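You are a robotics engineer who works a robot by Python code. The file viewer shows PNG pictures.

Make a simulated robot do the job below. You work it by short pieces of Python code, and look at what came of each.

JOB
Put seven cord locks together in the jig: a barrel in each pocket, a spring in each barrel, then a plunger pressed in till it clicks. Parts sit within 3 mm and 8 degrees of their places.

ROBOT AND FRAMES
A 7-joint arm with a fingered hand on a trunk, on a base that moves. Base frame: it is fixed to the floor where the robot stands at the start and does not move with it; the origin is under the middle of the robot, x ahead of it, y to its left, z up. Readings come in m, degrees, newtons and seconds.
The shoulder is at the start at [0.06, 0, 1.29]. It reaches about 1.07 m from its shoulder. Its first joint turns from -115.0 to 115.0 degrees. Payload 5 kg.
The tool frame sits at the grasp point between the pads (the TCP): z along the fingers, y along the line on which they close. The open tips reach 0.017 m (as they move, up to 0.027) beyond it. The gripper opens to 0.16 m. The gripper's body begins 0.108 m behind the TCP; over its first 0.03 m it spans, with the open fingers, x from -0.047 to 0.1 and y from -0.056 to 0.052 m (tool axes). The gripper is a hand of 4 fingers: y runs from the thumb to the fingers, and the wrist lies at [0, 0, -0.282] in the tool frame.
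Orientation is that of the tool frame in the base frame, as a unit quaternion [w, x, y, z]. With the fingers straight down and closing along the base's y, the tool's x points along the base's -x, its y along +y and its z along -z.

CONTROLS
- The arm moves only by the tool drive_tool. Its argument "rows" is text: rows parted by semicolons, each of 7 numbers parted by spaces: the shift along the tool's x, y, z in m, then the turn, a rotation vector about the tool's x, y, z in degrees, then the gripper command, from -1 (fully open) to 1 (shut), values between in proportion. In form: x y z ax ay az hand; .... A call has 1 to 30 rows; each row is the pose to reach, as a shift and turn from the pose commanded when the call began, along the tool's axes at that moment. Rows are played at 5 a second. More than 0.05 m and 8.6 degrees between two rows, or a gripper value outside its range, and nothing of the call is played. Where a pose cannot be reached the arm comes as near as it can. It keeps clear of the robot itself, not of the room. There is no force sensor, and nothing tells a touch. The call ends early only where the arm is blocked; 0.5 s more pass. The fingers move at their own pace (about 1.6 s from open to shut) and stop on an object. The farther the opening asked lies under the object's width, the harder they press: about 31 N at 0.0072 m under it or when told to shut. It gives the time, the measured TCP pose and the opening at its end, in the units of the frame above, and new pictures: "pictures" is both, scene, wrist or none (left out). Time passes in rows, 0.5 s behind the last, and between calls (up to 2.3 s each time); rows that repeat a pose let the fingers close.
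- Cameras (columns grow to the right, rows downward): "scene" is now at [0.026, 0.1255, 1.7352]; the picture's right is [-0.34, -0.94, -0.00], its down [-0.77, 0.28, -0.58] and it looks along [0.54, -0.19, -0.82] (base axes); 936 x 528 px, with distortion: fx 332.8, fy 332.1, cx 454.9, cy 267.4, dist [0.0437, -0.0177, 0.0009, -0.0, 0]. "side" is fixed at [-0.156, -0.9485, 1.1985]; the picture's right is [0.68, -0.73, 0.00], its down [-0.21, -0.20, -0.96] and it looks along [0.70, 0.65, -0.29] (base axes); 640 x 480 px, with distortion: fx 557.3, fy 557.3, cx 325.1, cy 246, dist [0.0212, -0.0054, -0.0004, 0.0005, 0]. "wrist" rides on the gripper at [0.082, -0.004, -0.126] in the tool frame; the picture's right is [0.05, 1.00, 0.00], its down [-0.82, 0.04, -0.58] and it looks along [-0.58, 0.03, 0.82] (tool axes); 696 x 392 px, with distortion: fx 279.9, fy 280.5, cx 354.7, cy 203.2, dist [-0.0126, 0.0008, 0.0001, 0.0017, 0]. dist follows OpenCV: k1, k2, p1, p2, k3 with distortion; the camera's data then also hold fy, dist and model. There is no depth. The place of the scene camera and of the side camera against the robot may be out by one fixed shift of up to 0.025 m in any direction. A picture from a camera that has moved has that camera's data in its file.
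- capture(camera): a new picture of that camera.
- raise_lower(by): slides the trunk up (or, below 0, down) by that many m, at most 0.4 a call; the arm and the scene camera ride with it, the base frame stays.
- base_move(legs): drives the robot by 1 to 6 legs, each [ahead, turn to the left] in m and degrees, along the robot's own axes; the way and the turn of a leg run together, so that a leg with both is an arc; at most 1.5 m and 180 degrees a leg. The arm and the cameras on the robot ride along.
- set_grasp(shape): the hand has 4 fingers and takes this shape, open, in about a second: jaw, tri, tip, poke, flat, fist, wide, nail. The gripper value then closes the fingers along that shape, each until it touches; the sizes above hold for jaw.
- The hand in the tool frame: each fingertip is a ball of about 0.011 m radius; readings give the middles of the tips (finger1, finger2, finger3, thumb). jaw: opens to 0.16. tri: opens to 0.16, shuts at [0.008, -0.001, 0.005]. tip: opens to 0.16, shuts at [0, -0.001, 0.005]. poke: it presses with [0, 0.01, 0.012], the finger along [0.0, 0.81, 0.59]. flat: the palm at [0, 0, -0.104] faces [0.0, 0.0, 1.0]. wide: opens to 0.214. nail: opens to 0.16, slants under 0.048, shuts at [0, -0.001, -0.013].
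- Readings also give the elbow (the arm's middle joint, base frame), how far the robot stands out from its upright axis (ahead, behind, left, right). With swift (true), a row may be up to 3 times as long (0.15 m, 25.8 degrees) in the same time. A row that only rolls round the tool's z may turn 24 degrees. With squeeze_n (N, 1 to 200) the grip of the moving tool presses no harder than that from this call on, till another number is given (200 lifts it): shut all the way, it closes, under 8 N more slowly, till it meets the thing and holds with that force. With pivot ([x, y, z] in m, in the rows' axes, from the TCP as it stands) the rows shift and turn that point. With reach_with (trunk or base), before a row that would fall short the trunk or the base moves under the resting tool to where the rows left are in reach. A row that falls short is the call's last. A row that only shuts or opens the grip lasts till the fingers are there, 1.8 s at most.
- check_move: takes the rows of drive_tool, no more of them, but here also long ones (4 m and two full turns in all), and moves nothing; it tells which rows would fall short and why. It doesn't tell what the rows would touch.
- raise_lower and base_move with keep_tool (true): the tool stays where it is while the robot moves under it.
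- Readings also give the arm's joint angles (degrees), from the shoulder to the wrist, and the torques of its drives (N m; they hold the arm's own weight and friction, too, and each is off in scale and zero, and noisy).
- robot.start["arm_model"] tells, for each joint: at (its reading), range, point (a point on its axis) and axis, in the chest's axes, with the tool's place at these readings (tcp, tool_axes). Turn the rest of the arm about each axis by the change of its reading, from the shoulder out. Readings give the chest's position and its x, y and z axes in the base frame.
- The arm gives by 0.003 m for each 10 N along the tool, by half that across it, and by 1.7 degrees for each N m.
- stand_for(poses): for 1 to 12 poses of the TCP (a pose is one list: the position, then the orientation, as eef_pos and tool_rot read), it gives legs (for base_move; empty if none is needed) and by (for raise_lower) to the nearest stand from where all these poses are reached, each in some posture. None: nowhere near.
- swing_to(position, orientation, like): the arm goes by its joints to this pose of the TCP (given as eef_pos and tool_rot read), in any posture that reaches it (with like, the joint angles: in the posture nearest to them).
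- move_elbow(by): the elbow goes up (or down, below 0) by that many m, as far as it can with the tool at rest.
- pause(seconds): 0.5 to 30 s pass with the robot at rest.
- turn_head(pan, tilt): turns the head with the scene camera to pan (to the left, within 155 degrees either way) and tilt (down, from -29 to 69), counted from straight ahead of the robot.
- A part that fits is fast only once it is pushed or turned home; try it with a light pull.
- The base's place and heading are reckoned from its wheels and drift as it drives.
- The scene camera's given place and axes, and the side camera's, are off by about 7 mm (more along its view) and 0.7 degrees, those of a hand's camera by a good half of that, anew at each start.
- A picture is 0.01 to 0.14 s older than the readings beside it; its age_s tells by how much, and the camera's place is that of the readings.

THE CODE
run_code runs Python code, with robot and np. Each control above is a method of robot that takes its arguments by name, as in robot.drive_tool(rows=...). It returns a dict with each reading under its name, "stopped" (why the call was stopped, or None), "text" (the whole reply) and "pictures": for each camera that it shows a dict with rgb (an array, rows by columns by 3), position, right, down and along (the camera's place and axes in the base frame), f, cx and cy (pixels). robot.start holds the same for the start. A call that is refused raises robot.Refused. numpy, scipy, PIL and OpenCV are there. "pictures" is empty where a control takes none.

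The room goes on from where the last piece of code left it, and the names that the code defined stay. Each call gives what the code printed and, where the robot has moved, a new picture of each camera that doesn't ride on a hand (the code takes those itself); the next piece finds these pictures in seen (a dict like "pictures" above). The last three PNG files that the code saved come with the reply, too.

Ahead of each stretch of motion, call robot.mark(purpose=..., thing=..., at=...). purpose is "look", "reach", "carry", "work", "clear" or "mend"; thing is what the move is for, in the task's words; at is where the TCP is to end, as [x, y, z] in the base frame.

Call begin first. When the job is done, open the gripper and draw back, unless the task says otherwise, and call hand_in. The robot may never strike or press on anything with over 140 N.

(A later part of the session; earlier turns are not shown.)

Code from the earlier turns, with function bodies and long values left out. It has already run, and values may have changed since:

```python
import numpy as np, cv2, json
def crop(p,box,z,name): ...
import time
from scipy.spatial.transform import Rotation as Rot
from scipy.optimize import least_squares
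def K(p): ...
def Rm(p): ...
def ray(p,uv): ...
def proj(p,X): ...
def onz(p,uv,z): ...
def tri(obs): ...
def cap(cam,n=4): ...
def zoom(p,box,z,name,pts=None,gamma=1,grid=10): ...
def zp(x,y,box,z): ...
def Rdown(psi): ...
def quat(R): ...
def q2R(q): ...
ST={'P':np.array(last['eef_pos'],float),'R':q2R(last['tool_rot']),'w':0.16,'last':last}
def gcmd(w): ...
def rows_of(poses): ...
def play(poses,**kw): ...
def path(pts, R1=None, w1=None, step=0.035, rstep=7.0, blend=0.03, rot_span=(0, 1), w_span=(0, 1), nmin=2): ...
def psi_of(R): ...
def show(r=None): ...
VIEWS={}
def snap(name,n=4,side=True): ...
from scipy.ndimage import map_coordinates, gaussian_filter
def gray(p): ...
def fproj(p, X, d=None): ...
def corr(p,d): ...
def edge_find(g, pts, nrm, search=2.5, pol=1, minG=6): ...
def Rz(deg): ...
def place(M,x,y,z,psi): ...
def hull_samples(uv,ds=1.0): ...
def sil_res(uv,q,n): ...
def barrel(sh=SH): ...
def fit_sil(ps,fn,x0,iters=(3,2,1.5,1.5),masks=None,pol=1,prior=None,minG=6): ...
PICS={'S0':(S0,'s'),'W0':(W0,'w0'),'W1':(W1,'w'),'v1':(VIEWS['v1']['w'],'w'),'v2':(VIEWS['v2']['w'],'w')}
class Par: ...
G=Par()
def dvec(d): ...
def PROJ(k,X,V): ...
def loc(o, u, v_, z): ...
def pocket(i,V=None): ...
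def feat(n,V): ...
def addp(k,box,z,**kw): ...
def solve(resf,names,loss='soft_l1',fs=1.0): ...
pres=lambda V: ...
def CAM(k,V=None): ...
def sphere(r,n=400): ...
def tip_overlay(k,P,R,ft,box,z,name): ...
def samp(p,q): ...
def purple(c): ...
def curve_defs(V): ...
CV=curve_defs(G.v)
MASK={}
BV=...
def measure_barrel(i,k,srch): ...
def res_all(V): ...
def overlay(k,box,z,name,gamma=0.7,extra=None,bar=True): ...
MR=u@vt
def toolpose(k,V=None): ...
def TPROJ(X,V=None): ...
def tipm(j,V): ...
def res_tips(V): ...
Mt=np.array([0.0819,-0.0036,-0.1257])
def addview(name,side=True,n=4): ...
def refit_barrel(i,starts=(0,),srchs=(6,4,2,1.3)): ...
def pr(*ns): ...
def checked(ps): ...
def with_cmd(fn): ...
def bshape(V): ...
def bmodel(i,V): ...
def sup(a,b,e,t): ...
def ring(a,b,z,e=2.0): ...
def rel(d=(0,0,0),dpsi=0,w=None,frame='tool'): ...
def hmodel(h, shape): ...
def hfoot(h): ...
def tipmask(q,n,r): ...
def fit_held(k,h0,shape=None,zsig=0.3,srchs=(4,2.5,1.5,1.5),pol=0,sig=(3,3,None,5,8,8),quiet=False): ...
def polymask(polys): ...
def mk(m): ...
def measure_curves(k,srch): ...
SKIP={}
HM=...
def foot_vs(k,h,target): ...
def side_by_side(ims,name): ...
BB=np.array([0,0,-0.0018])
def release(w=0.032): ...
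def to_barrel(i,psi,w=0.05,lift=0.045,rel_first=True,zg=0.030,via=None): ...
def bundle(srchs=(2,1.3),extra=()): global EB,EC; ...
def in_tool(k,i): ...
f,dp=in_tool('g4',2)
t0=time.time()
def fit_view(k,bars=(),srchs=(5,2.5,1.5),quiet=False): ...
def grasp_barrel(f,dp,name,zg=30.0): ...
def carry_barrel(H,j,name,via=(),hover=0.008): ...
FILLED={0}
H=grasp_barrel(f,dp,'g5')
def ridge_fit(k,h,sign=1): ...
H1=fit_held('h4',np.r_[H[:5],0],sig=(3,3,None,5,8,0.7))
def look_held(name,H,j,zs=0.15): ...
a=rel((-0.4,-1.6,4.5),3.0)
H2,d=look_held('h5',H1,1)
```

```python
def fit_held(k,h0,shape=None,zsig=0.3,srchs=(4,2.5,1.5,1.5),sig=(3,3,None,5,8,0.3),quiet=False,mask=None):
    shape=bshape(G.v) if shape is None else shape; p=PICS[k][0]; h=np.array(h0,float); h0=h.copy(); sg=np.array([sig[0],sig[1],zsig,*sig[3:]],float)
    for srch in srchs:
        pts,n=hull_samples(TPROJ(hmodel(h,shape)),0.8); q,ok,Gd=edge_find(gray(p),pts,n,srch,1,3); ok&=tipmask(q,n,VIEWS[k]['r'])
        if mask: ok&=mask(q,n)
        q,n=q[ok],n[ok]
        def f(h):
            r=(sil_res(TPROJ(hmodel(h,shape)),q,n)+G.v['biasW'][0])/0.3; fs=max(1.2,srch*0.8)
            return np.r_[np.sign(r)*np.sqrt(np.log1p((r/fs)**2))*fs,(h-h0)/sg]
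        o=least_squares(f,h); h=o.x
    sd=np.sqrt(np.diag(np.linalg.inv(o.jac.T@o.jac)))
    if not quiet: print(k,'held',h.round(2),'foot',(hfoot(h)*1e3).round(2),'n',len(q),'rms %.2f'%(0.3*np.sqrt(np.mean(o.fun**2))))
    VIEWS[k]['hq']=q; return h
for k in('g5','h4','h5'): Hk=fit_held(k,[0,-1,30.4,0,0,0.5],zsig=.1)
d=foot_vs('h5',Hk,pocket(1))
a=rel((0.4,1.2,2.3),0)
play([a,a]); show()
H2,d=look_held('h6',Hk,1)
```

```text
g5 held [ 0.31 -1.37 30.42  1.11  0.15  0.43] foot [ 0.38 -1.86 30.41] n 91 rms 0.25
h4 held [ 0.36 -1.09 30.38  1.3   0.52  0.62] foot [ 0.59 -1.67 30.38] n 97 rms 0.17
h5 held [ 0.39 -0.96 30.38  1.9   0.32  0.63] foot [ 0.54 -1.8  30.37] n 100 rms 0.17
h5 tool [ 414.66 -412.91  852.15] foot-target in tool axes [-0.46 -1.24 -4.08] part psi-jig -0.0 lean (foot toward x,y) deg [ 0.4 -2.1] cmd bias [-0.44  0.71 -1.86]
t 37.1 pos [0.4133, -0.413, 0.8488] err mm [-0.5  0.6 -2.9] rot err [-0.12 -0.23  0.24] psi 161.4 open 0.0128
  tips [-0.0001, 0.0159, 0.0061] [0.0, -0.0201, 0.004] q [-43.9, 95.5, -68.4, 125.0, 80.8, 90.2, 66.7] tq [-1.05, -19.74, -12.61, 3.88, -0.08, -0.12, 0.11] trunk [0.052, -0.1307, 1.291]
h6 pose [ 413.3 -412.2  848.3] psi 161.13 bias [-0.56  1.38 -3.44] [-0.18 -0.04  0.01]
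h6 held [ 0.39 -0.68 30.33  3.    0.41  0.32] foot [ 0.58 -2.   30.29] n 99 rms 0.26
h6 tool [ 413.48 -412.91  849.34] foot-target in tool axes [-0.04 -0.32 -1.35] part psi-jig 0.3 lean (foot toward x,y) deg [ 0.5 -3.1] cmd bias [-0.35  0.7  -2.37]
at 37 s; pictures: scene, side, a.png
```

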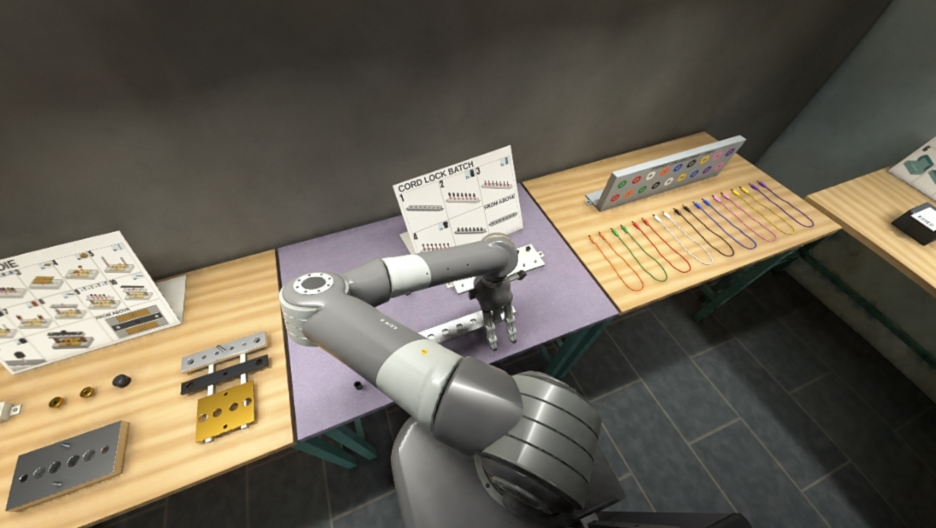

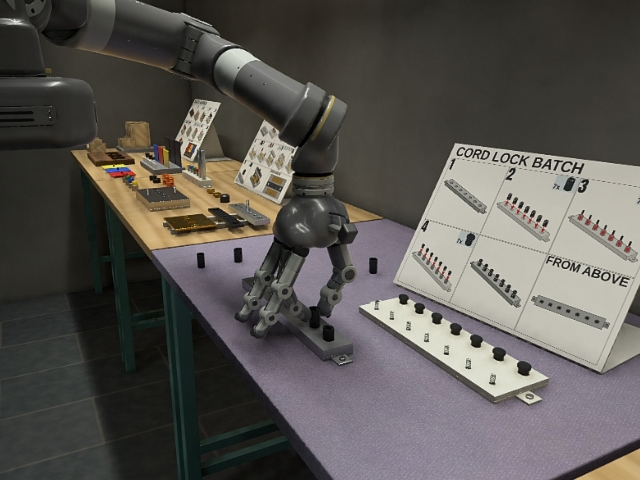

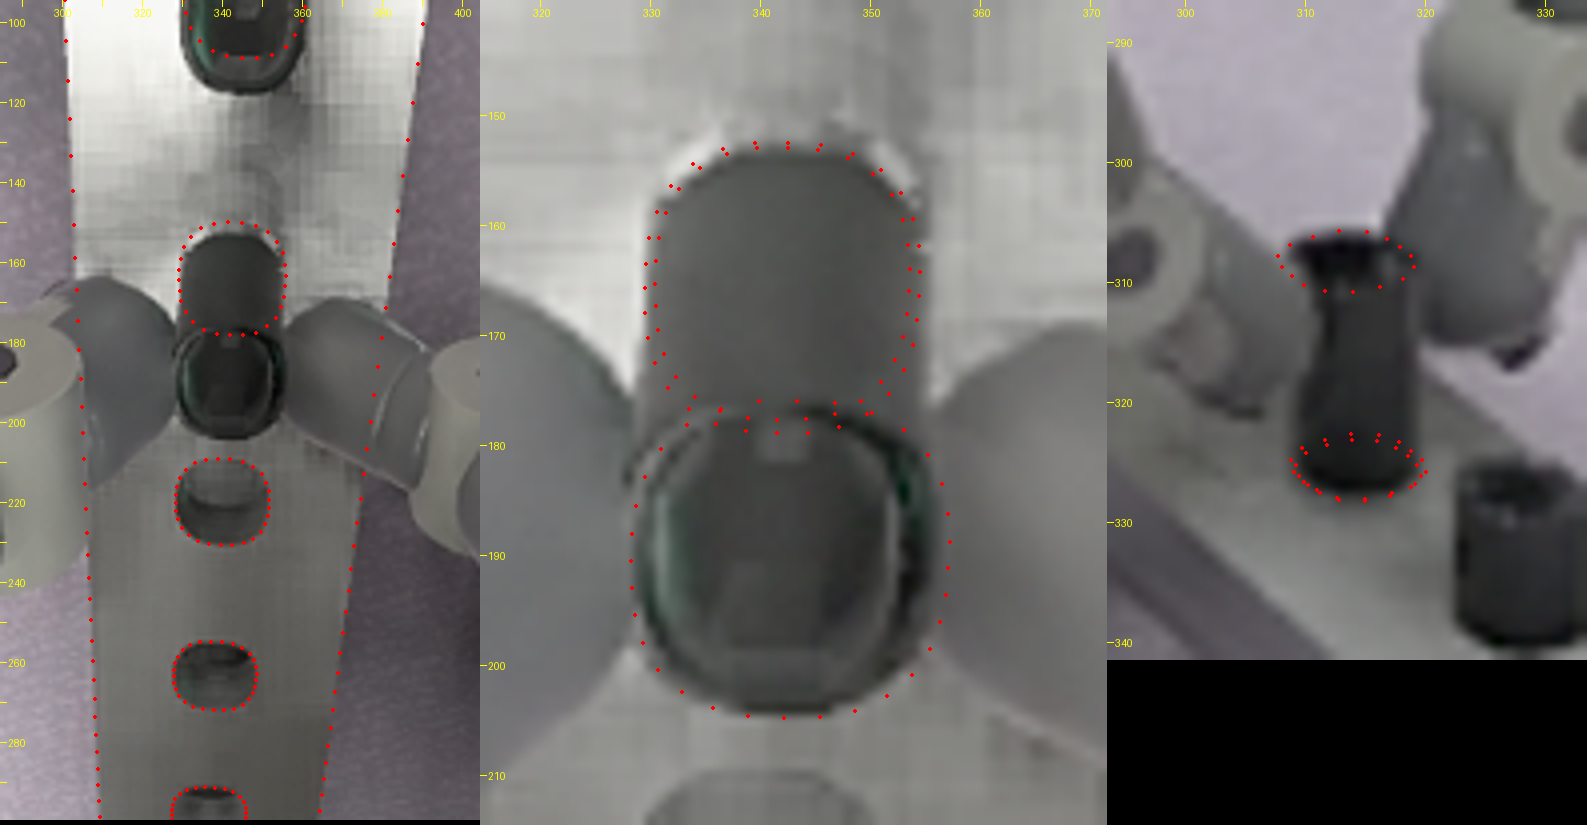

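```python
def insert_barrel(H,d,j,name,depth=10.8,gain=1.0):
    robot.mark(purpose='carry',thing='barrel',at=(pocket(j)+[0,0,(H[2]-depth)/1e3]).tolist())
    a=rel((-d[0]*gain,-d[1]*gain,max(-d[2]-0.8,0)*0.6)); b=rel((-d[0]*gain,-d[1]*gain,-d[2]+depth))
    ps=with_cmd([lambda:[a],lambda:path([b[0]],step=0.0045)]); play(ps); show()
    v=addview(name); MASK[name]=mk(HM); SKIP[name]=tuple('P%d'%i for i in FILLED|{j}); fit_view(name,quiet=True)
    d=foot_vs(name,H,pocket(j))
    a2=zoom(v['w'],(315,140,372,215),11,None,gamma=0.5,pts=TPROJ(hmodel(H,bshape(G.v)))[192::3])
    c=PROJ('S0',pocket(j),G.v)[0]; P,R=toolpose(name)
    b=zoom(v['s'],(c[0]-20,c[1]-35,c[0]+20,c[1]+15),14,None,gamma=0.6,pts=PROJ('S0',P+hmodel(H,bshape(G.v))@R.T,G.v)[192::6])
    side_by_side([a2,b],'a.png'); FILLED.add(j)
insert_barrel(H2,d*[1,.6,1],1,'h7')
```

```text
t 38.5 pos [0.4124, -0.4132, 0.8389] err mm [-1.2  0.4 -0.7] rot err [-0.12 -0.23  0.24] psi 161.4 open 0.0128
  tips [-0.0001, 0.0159, 0.0061] [0.0, -0.0201, 0.004] q [-43.6, 96.4, -67.4, 124.1, 82.3, 89.6, 67.0] tq [-1.24, -20.06, -11.82, 4.33, -0.08, -0.19, 0.06] trunk [0.0519, -0.1307, 1.291]
h7 pose [ 413.4 -412.8  838.5] psi 161.17 bias [-0.27  0.76 -1.11] [-0.1   0.02  0.06]
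h7 tool [ 413.79 -413.37  838.64] foot-target in tool axes [ 0.3  -0.77  9.36] part psi-jig 0.3 lean (foot toward x,y) deg [ 0.5 -3.1] cmd bias [ 0.15  0.22 -0.93]
at 39 s; pictures: scene, side, a.png
```

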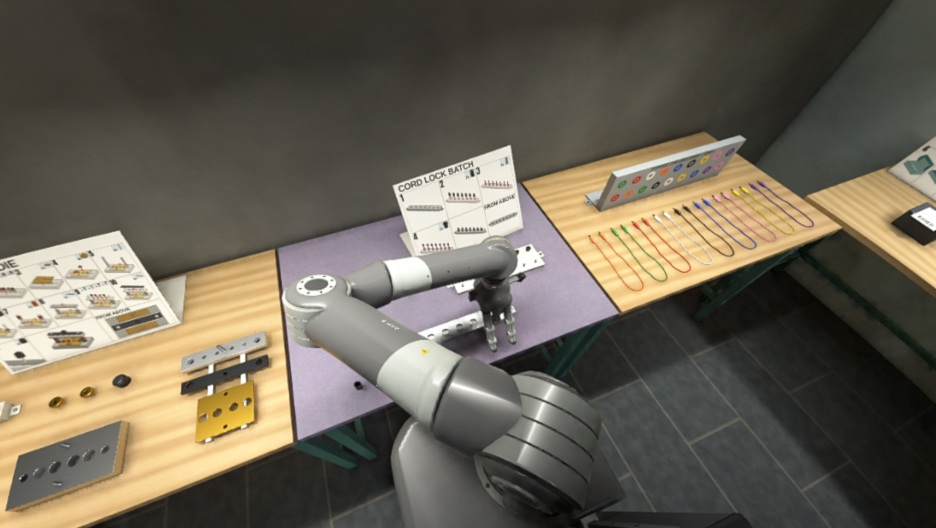

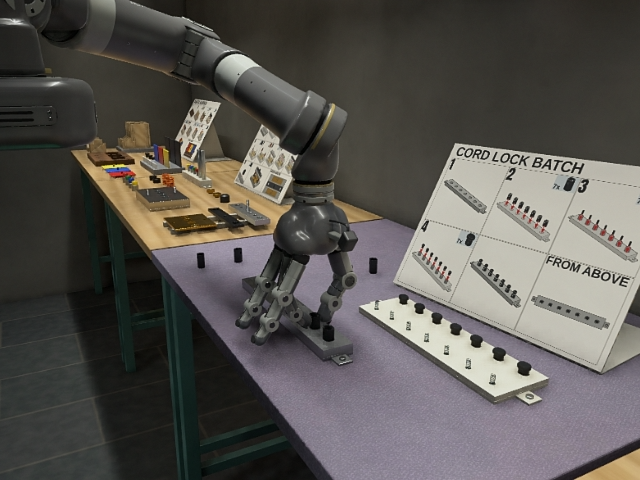

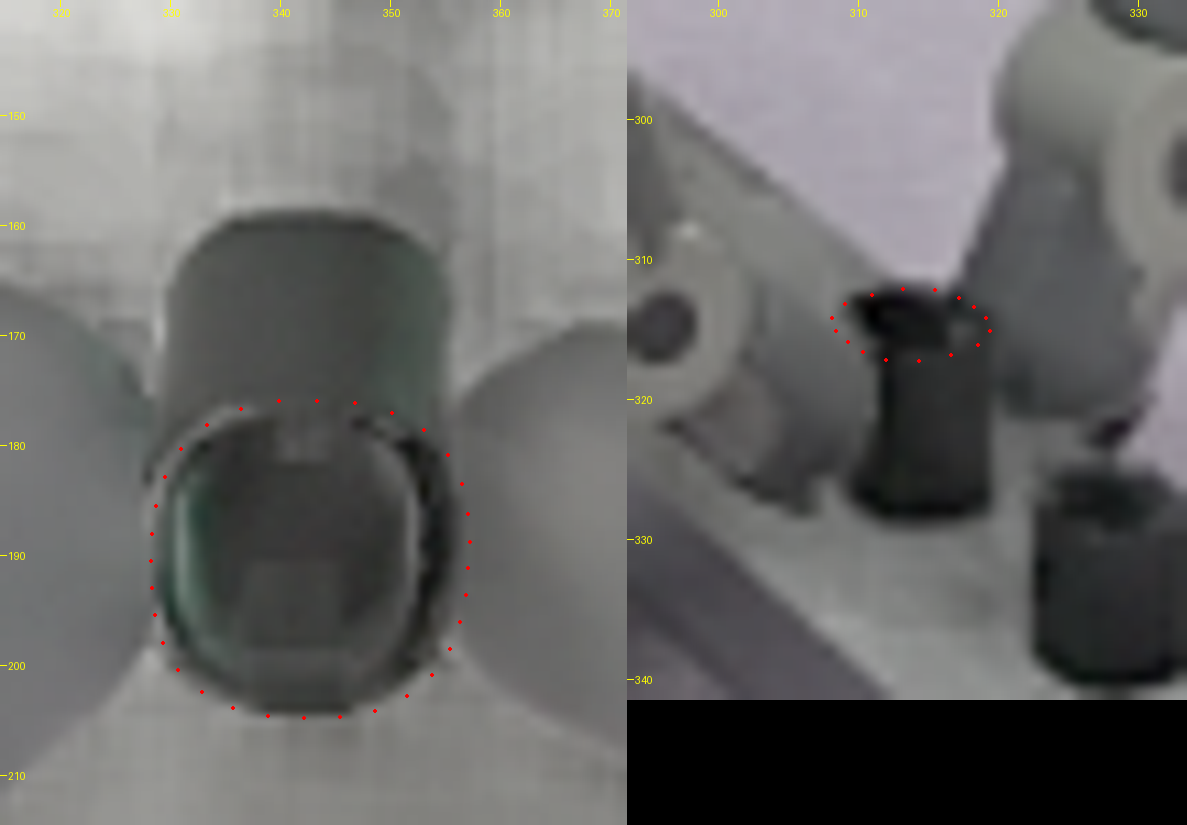

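```python
to_barrel(4,146.5,w=0.046)
v=addview('g6')
def seated(k,j,top0=835.5,shape=None):
    # top height of the barrel in pocket j from a side picture (upper outline only)
    p=PICS[k][0]; pk=pocket(j)*1e3; sh=bshape(G.v); x=np.array([0,0,top0])
    fn=lambda x:place(np.r_[sh[192:],sh[192:]-[0,0,0.015]],(pk[0]+x[0])/1e3,(pk[1]+x[1])/1e3,(x[2]-G.v['bsh'][2])/1e3,G.v['jig'][2])
    for srch in(2.5,1.5):
        pts,n=hull_samples(PROJ(k,fn(x),G.v),0.6); q,ok,_=edge_find(gray(p),pts,n,srch,1,5); ok&=n[:,1]<0.2
        o=least_squares(lambda x:np.r_[(sil_res(PROJ(k,fn(x),G.v),q[ok],n[ok])+G.v['biasS'][0])/.2,x[:2]/0.1],x,loss='soft_l1'); x=o.x
    return x.round(2)
print([seated('g6s',j) for j in(0,1)], seated('g4s',0))
SKIP['g6']=('P0','P1')
fit_view('g6',[4]); BV[4]=['g6','g4','S0']; refit_barrel(4,srchs=(2,1.3)); f,dp=in_tool('g6',4)
overlay('g6',(270,130,410,230),7,'a.png',gamma=0.6)
zoom(v['w'],(0,0,696,392),2,'b.png',grid=20,gamma=0.8)
zoom(v['s'],(290,240,410,350),9,'c.png',gamma=0.6)
```

```text
rows 17
t 43.9 pos [0.7134, -0.2951, 0.8289] err mm [-1.9  3.6 -2.7] rot err [-0.1  -0.05  0.37] psi 146.9 open 0.0447
  tips [0.0003, 0.0326, 0.0058] [-0.0001, -0.0367, 0.0032] q [-49.5, 102.9, -80.3, 80.1, 73.2, 93.8, 131.1] tq [-0.26, -29.87, -13.5, 2.49, -0.06, -0.12, 0.05] trunk [0.0523, -0.1307, 1.2909]
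g6 pose [ 714.7 -293.5  829.5] psi 146.81 bias [-0.59  5.28 -2.13] [0.01 0.01 0.31]
[array([ -0.08,   0.15, 835.68]), array([ -0.06,   0.07, 835.63])] [ -0.08   0.16 835.63]
g6 n [-0.03 -0.61 -1.24  0.1  -0.12 -0.  ] +- [0.17 0.19 0.2 ] pts 119 rms 0.92 []
barrel 4 (np.float64(0.14091593912415357), array([ 715.2921, -298.7381,  144.5744]), array([0.042 , 0.0352, 0.923 ]), [112, 95, 38])
tool [ 714.26 -294.87  830.02] psi 146.7 foot in tool [ 2.62 -2.94 30.19] dpsi -2.2
at 44 s; pictures: scene, side, a.png, b.png, c.png
```

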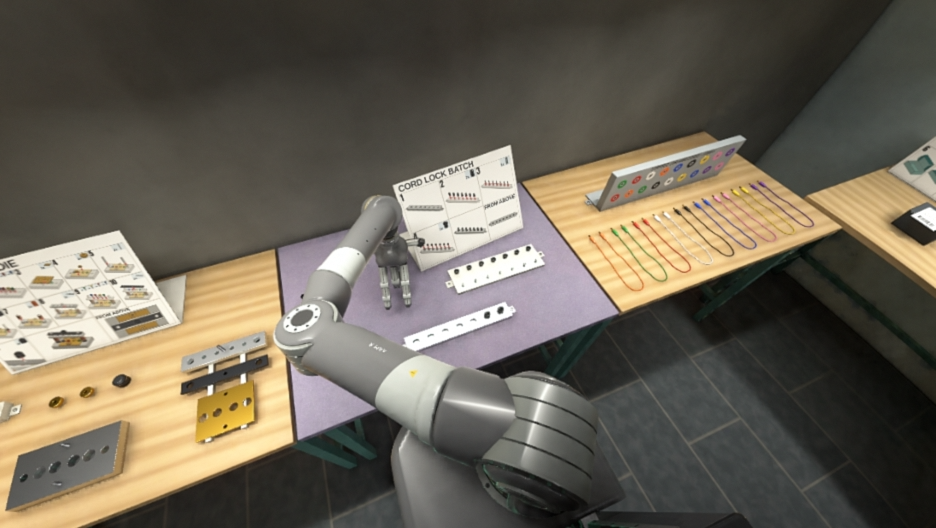

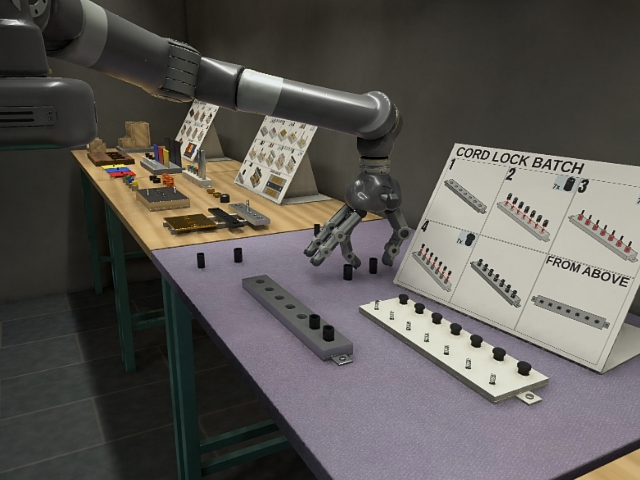

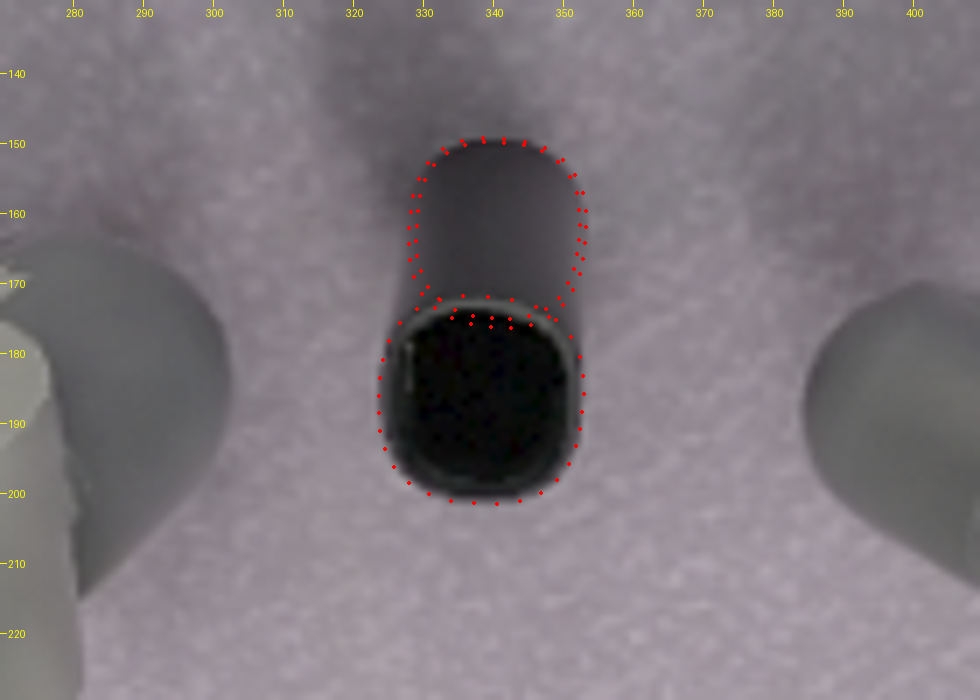

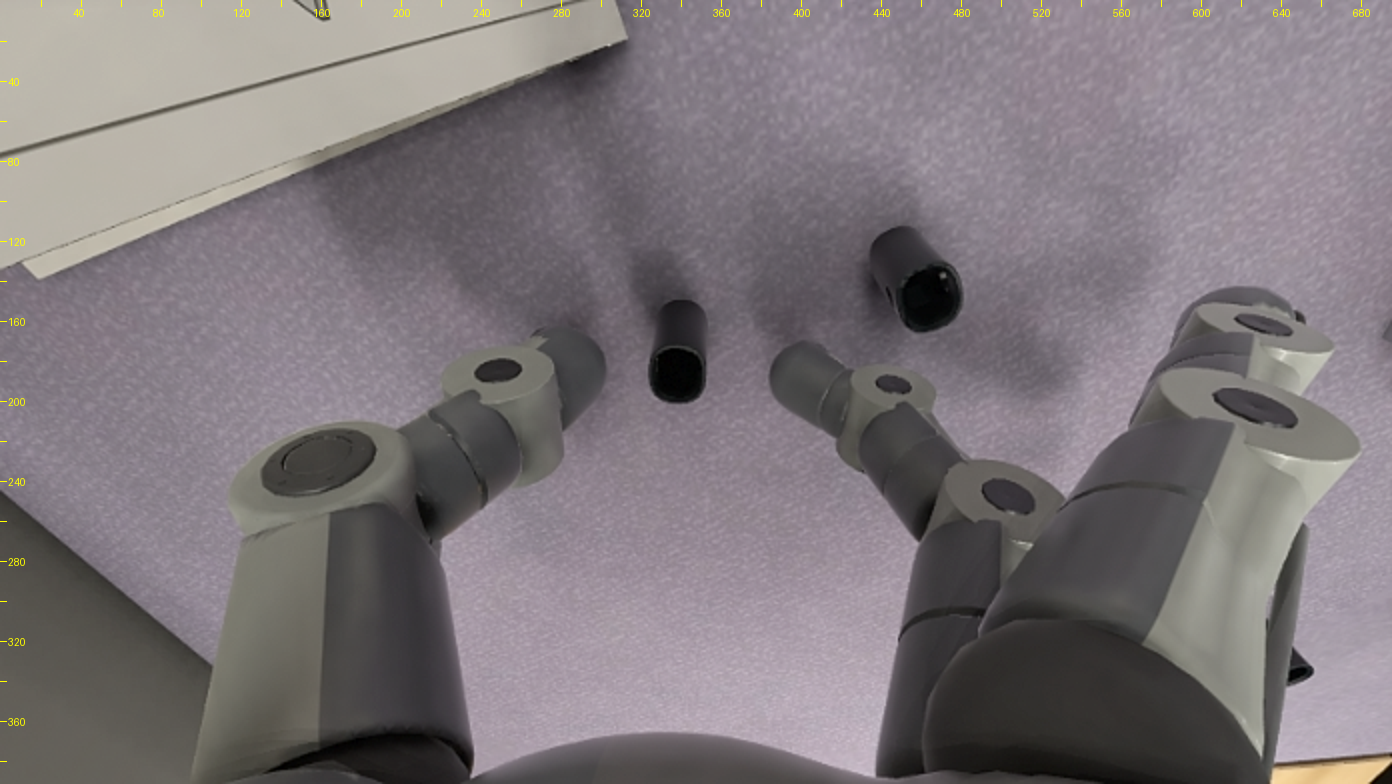

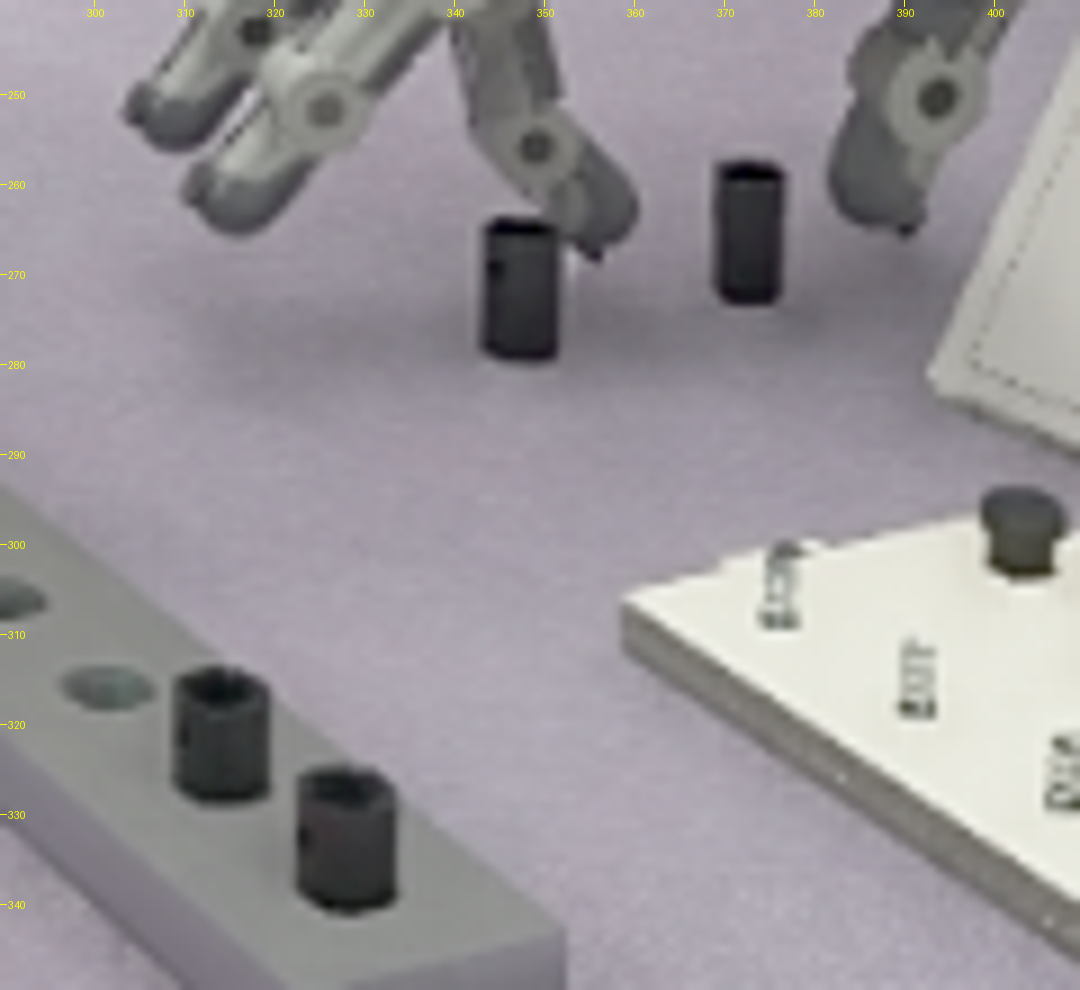

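```python
BV[3]=['g6','g4','S0']; refit_barrel(3,srchs=(3,2,1.3))
def addview(name,side=True,n=4):
    v=snap(name,n,side); PICS[name]=(v['w'],'w')
    p=v['w']; Rc=Rm(p); Pc=p['position']-(Rc.T@MR)@Mt
    mu=np.r_[Rc@(v['P']-Pc)*500,0,0,0]   # prior: the mean of the two noisy readings
    G.v.pop('n_'+name,None); G.add('n_'+name,mu,[.55,.55,.55,.08,.08,.08])
    if side: PICS[name+'s']=(v['s'],'s')
    return v
def grasp_barrel(f,dp,name,zg=30.0,bars=()):
    robot.mark(purpose='reach',thing='barrel',at=(ST['P']+BB).tolist())
    dz=f[2]-zg; dz=0 if abs(dz)<0.5 else dz
    a=rel((f[0],f[1]+1.0,dz),dp,0.034)
    play([a,(a[0],a[1],0.028),(a[0],a[1],0.0)],squeeze_n=7); show()
    v=addview(name); MASK[name]=mk(HM); SKIP[name]=tuple('P%d'%i for i in FILLED)
    if bars or measure_curves(name,3): fit_view(name,bars)
    P,R=toolpose(name)
    H=fit_held(name,[0,-1,P[2]*1e3-G.v['zt'][0],0,0,0],zsig=.4,sig=(3,3,None,3,0.7,0.3)); return H
def carry_barrel(H,j,name,via=(),hover=0.005,flip=0,top=0.882):
    psj=G.v['jig'][2]+flip; pk=pocket(j); R1=Rdown(psj); T=pk-R1@hfoot(H)+[0,0,hover]
    robot.mark(purpose='carry',thing='barrel',at=(T-[0,0,hover+0.011]).tolist())
    ps=with_cmd([lambda:path([np.r_[ST['P'][:2],top]]+list(via)+[np.r_[T[:2],top],T-BB+[0,0,0.009]],R1,step=0.03,rstep=8,blend=0.022,rot_span=(.15,.85)),
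                 lambda:path([T-BB],step=0.0055)])
    ps+=[ps[-1]]; print('rows',len(ps)); play(checked(ps)); show()
    return look_held(name,H,j)
def foot_vs(k,h,target):
    P,R=toolpose(k); F=P+R@hfoot(h); psj=G.v['jig'][2]+(180 if abs(psi_of(R)-G.v['jig'][2])>90 else 0); Rj=Rdown(psj); d=Rj.T@(F-target)*1e3
    Rb=R@Rot.from_rotvec(h[3:6],degrees=True).as_matrix(); ax=Rj.T@Rb[:,2]
    print(k,'tool',(P*1e3).round(2),'FOOT-TARGET',d.round(2),'dpsi %.1f'%(psi_of(Rb)-psj),'lean',np.degrees(ax[:2]).round(1),'bias',((P-VIEWS[k]['cmdP'])*1e3).round(2),Rot.from_matrix(R@VIEWS[k]['cmdR'].T).as_rotvec(degrees=True).round(2)); return d
H=grasp_barrel(f,dp,'g7',bars=[3])
H1,d=carry_barrel(H,2,'h8')
```

```text
barrel 3 (np.float64(0.16921503819960573), array([ 649.1671, -285.9949,  173.1121]), array([0.0285, 0.0323, 0.8528]), [112, 101, 40])
t 46.2 pos [0.7147, -0.2994, 0.8291] err mm [-0.8  2.6 -2.5] rot err [-0.1  -0.05  0.29] psi 144.6 open 0.0142
  tips [-0.0004, 0.0157, 0.0057] [0.0003, -0.0186, 0.0034] q [-48.9, 103.0, -80.5, 79.7, 73.2, 93.9, 133.3] tq [-1.0, -30.19, -13.54, 2.43, -0.15, -0.08, 0.05] trunk [0.052, -0.1307, 1.291]
g7 n [-0.35 -0.62 -0.35  0.05  0.02  0.01] +- [0.21 0.18 0.17] pts 117 rms 0.90 []
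g7 held [-1.45 -0.11 29.78  0.58  0.61 -0.14] foot [-1.19 -0.36 29.78] n 95 rms 0.20
rows 19
t 50.3 pos [0.4277, -0.3718, 0.8524] err mm [-1.4  0.9 -1.9] rot err [0.03 0.16 0.24] psi 160.9 open 0.0138
  tips [-0.0004, 0.0157, 0.0057] [-0.0004, -0.0184, 0.0034] q [-50.6, 94.9, -67.8, 126.9, 80.9, 90.1, 72.2] tq [-1.12, -19.29, -12.21, 4.06, 0.0, -0.16, 0.08] trunk [0.0525, -0.131, 1.2927]
h8 held [-1.48  0.1  29.77  1.56  0.86  0.04] foot [-1.11 -0.58 29.76] n 89 rms 0.22
h8 tool [ 428.32 -372.78  852.94] FOOT-TARGET [ 0.33  0.6  -5.48] dpsi 0.1 lean [ 0.7 -1.3] bias [-0.77 -0.08 -1.34] [0.22 0.16 0.15]
at 50 s; pictures: scene, side, a.png
```

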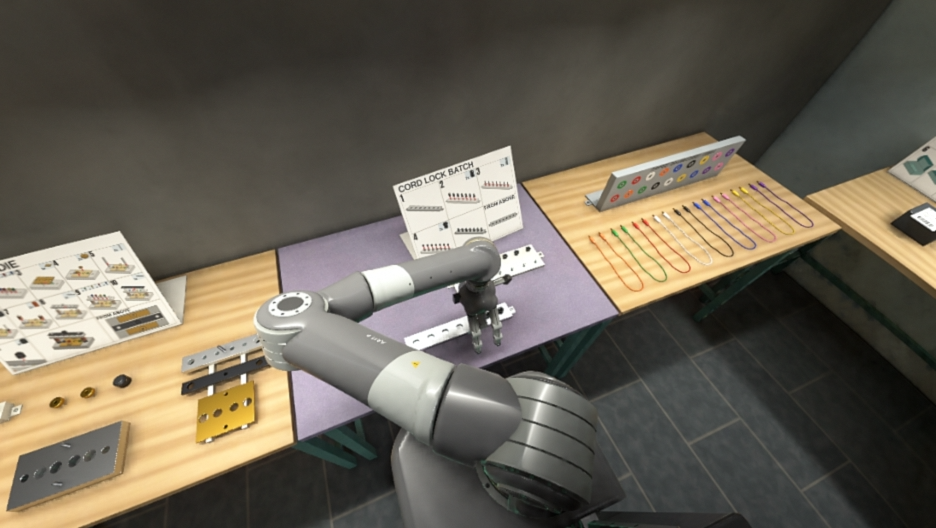

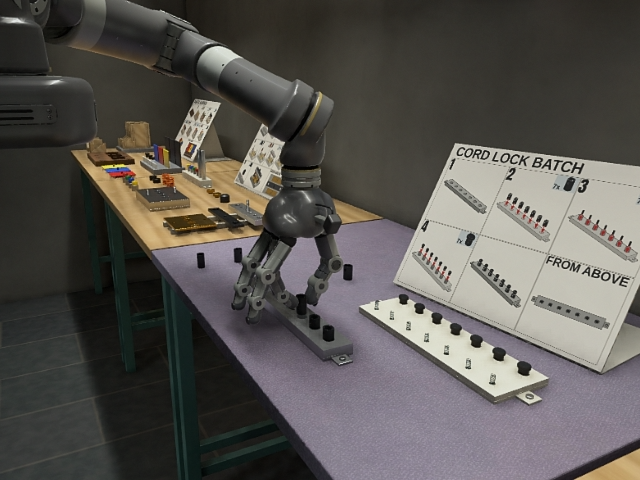

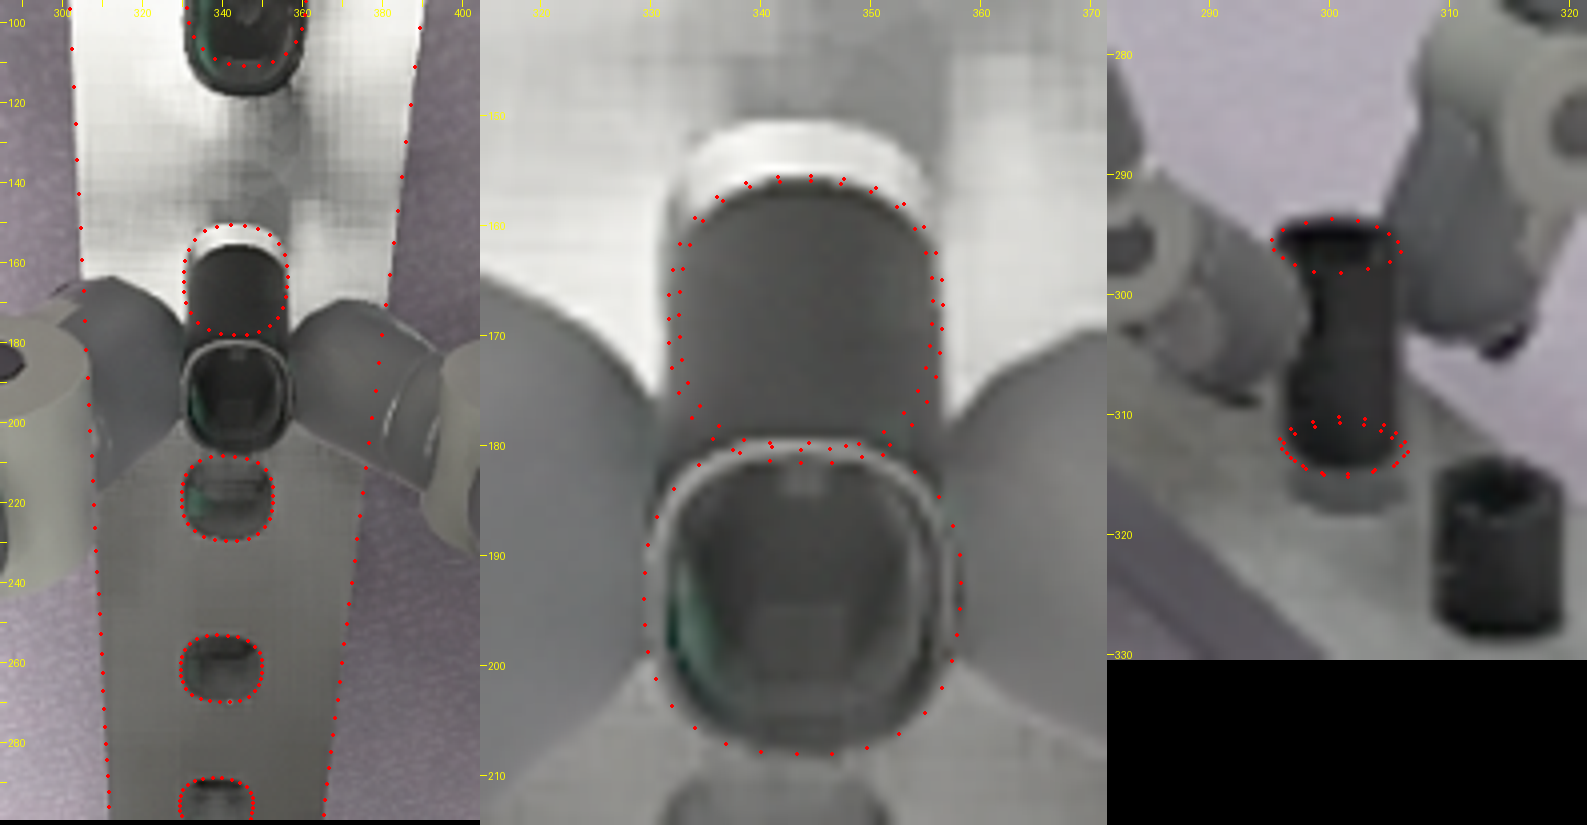

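```python
insert_barrel(H1,d+[0.25,-0.35,0],2,'h9',depth=11.2)
```

```text
t 51.8 pos [0.4279, -0.3724, 0.8355] err mm [-1.6 -0.2 -2.1] rot err [-0.09 -0.07  0.15] psi 160.8 open 0.0138
  tips [-0.0004, 0.0157, 0.0057] [-0.0004, -0.0184, 0.0034] q [-50.9, 96.8, -66.7, 126.0, 83.1, 90.1, 72.6] tq [-1.57, -18.36, -11.64, 4.16, -0.1, -0.2, 0.04] trunk [0.0521, -0.1308, 1.2893]
h9 tool [ 429.1  -371.61  836.74] FOOT-TARGET [-0.97  0.22 10.73] dpsi 0.1 lean [ 0.8 -1.4] bias [-0.42  0.62 -0.87] [0.1  0.15 0.13]
at 52 s; pictures: scene, side, a.png
```

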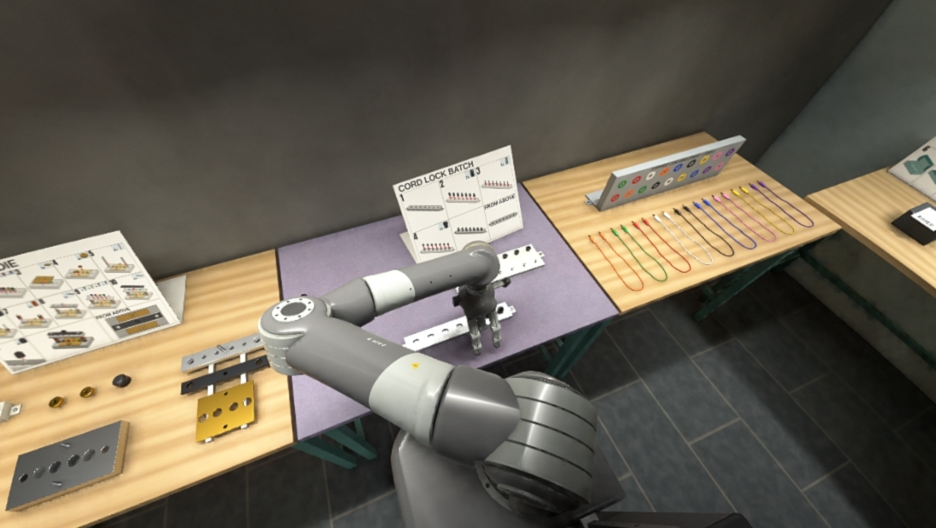

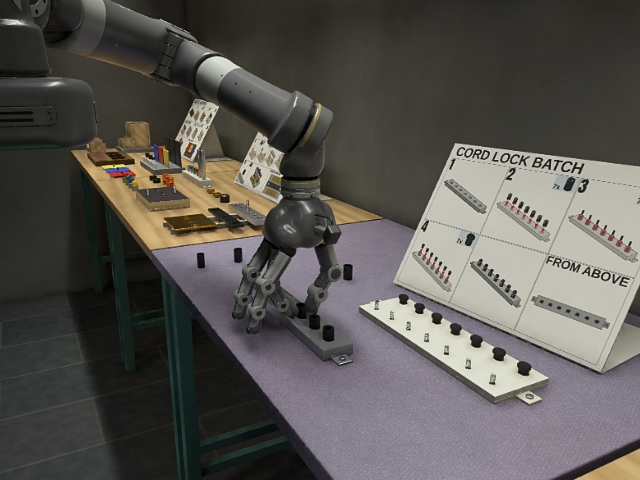

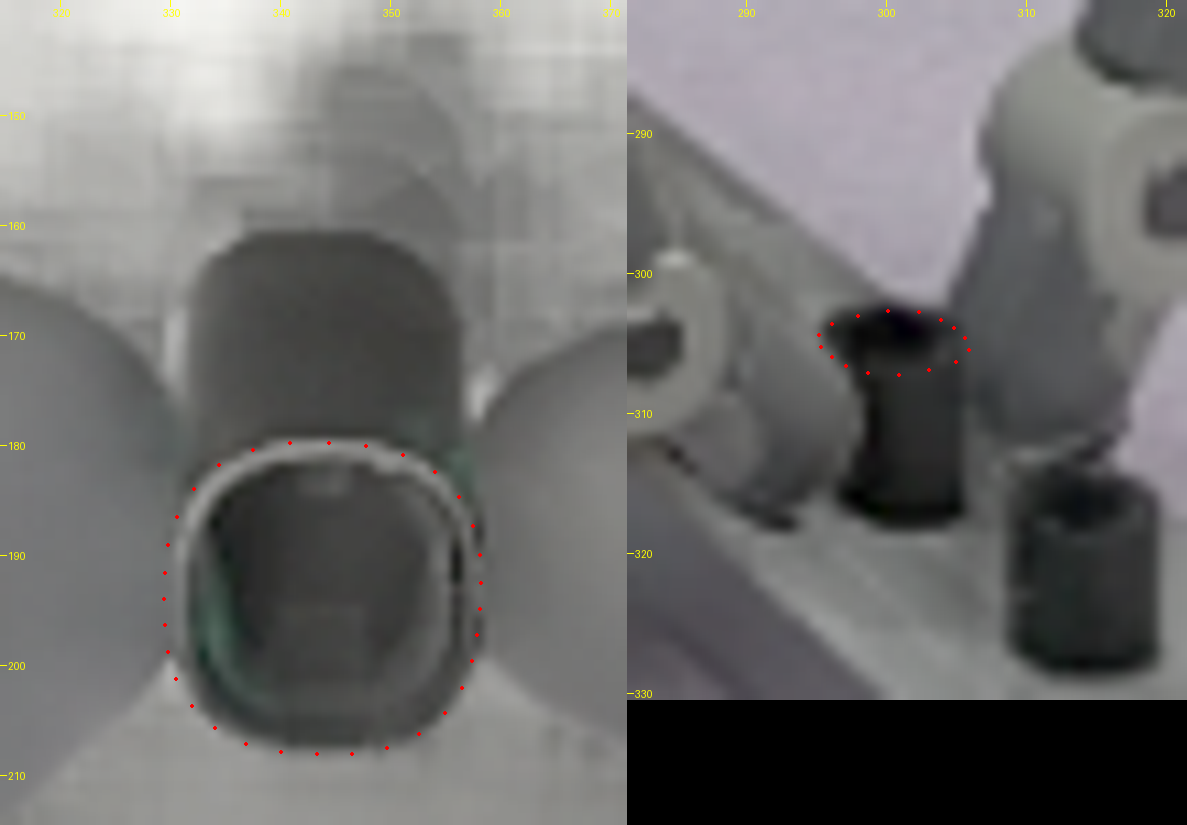

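```python
to_barrel(3,173.0,w=0.046)
v=addview('g8'); SKIP['g8']=tuple('P%d'%i for i in FILLED)
print([seated('g8s',j) for j in(0,1,2)])
fit_view('g8',[3]); f,dp=in_tool('g8',3)
overlay('g8',(270,130,410,230),7,'a.png',gamma=0.6)
zoom(v['w'],(0,0,696,392),2,'b.png',grid=20,gamma=0.8)
```

```text
rows 14
t 56.6 pos [0.648, -0.2851, 0.8296] err mm [-1.2  0.9 -2. ] rot err [-0.24  0.1  -0.13] psi 172.9 open 0.0441
  tips [0.0002, 0.033, 0.0069] [0.0003, -0.0353, 0.0037] q [-56.2, 99.0, -74.2, 95.3, 74.1, 89.5, 98.1] tq [-1.47, -27.22, -13.96, 2.97, -0.1, -0.09, 0.09] trunk [0.0516, -0.1314, 1.2891]
[array([ -0.08,   0.15, 835.61]), array([ -0.06,   0.07, 835.63]), array([ -0.03,   0.03, 835.65])]
g8 n [ 0.85 -1.43 -1.17 -0.07 -0.14 -0.02] +- [0.14 0.17 0.14] pts 155 rms 1.09 [('Jbd', 17), ('P4', 36), ('P5', 4)]
tool [ 648.21 -284.66  829.49] psi 172.7 foot in tool [ 1.03 -1.17 29.66] dpsi 0.4
at 57 s; pictures: scene, side, a.png, b.png
```

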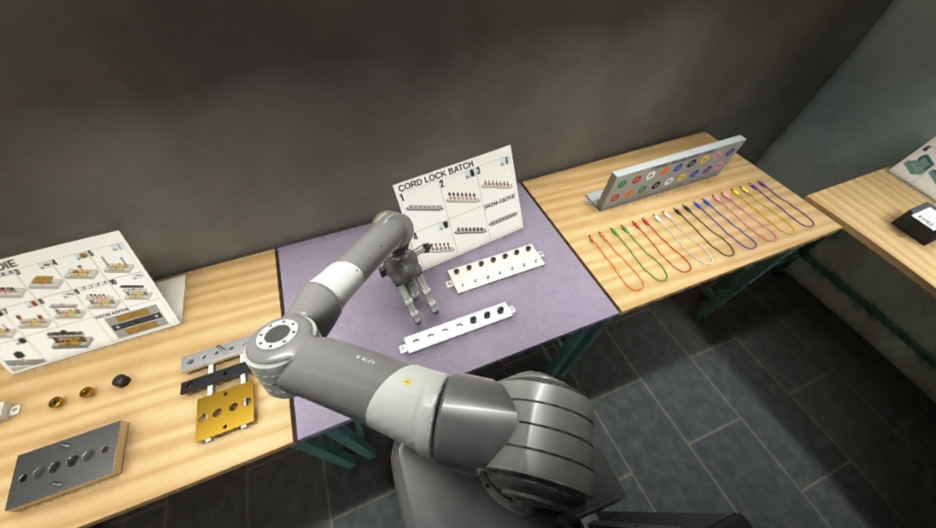

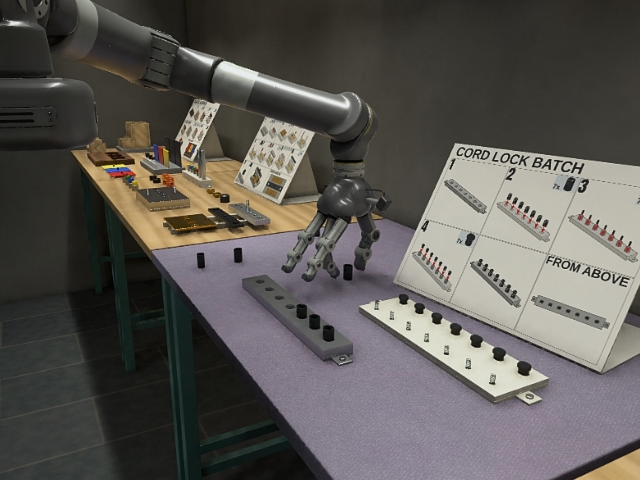

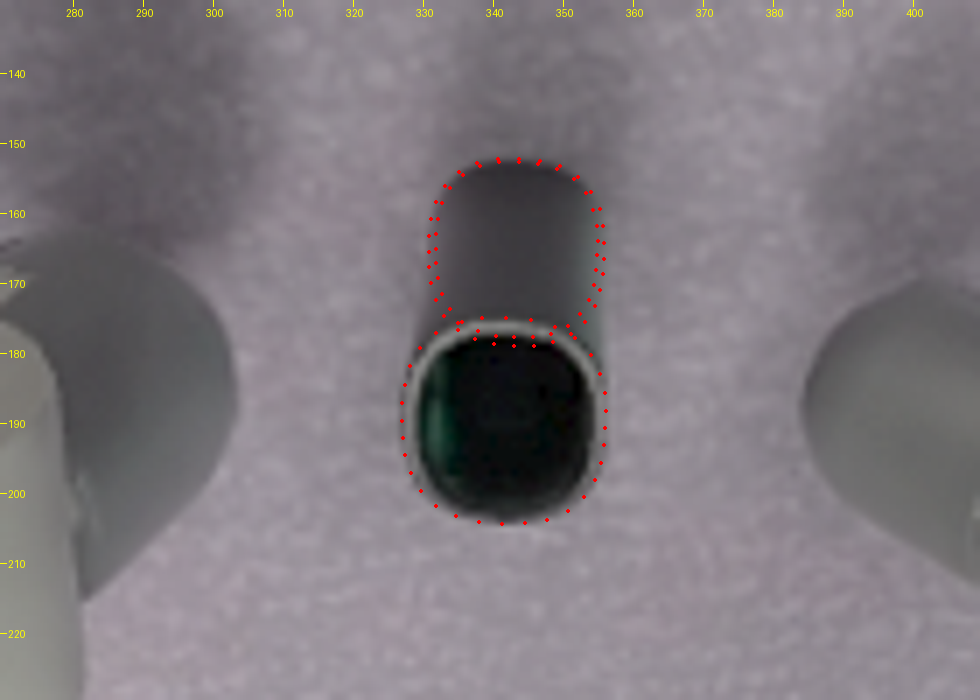

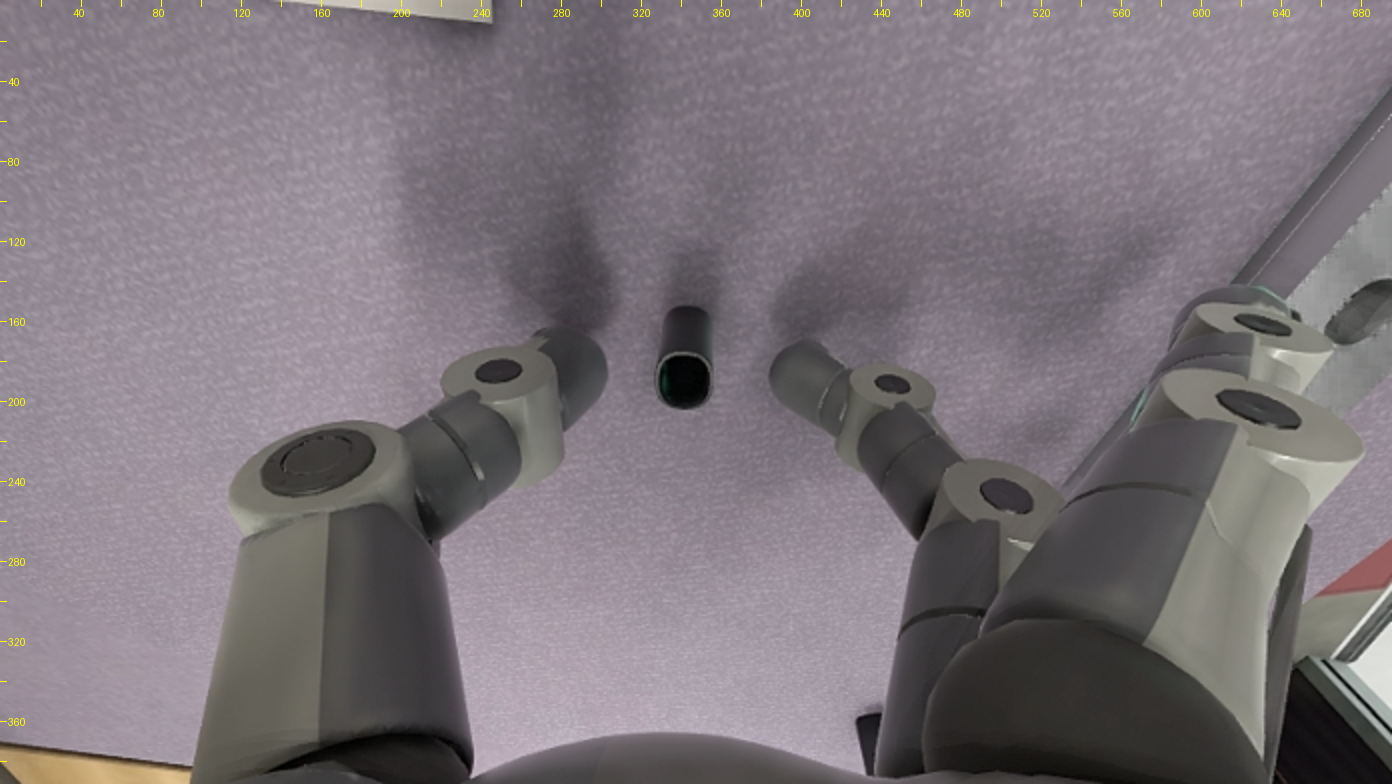

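```python
H=grasp_barrel(f*[0.6,1,1],dp,'g9')
H1,d=carry_barrel(H,3,'h10')
```

```text
t 58.9 pos [0.6484, -0.2861, 0.8296] err mm [-0.9  0.5 -2. ] rot err [-0.16  0.01 -0.09] psi 173.4 open 0.0119
  tips [-0.0001, 0.0156, 0.0059] [-0.0003, -0.0202, 0.0046] q [-56.2, 98.9, -74.1, 95.4, 74.2, 89.4, 97.5] tq [-0.68, -26.7, -13.77, 2.39, -0.17, -0.08, 0.09] trunk [0.0516, -0.1315, 1.2891]
g9 n [-0.47  0.43  0.08 -0.04 -0.03  0.03] +- [0.34 0.29 0.39] pts 64 rms 0.98 [('Jbd', 18), ('P4', 40)]
g9 held [ 0.41 -1.43 29.64  2.38 -0.06  0.09] foot [ 0.38 -2.46 29.62] n 100 rms 0.19
rows 15
t 62.2 pos [0.44, -0.327, 0.8513] err mm [-2.5  1.1 -2.8] rot err [-0.26  0.37  0.4 ] psi 161.0 open 0.0113
  tips [-0.0001, 0.0156, 0.0059] [-0.0003, -0.0202, 0.0046] q [-58.7, 94.8, -67.2, 128.8, 81.6, 90.0, 78.0] tq [-1.19, -19.36, -11.93, 4.07, -0.11, -0.07, 0.1] trunk [0.0515, -0.1317, 1.2908]
h10 held [ 0.9  -1.27 29.6   2.78 -0.77  0.37] foot [ 0.57 -2.46 29.57] n 95 rms 0.16
h10 tool [ 441.   -327.2   851.36] FOOT-TARGET [-0.09  1.94 -4.07] dpsi -0.1 lean [-0.6 -2.4] bias [-1.54  0.9  -2.77] [-0.01  0.39  0.31]
at 62 s; pictures: scene, side, a.png
```

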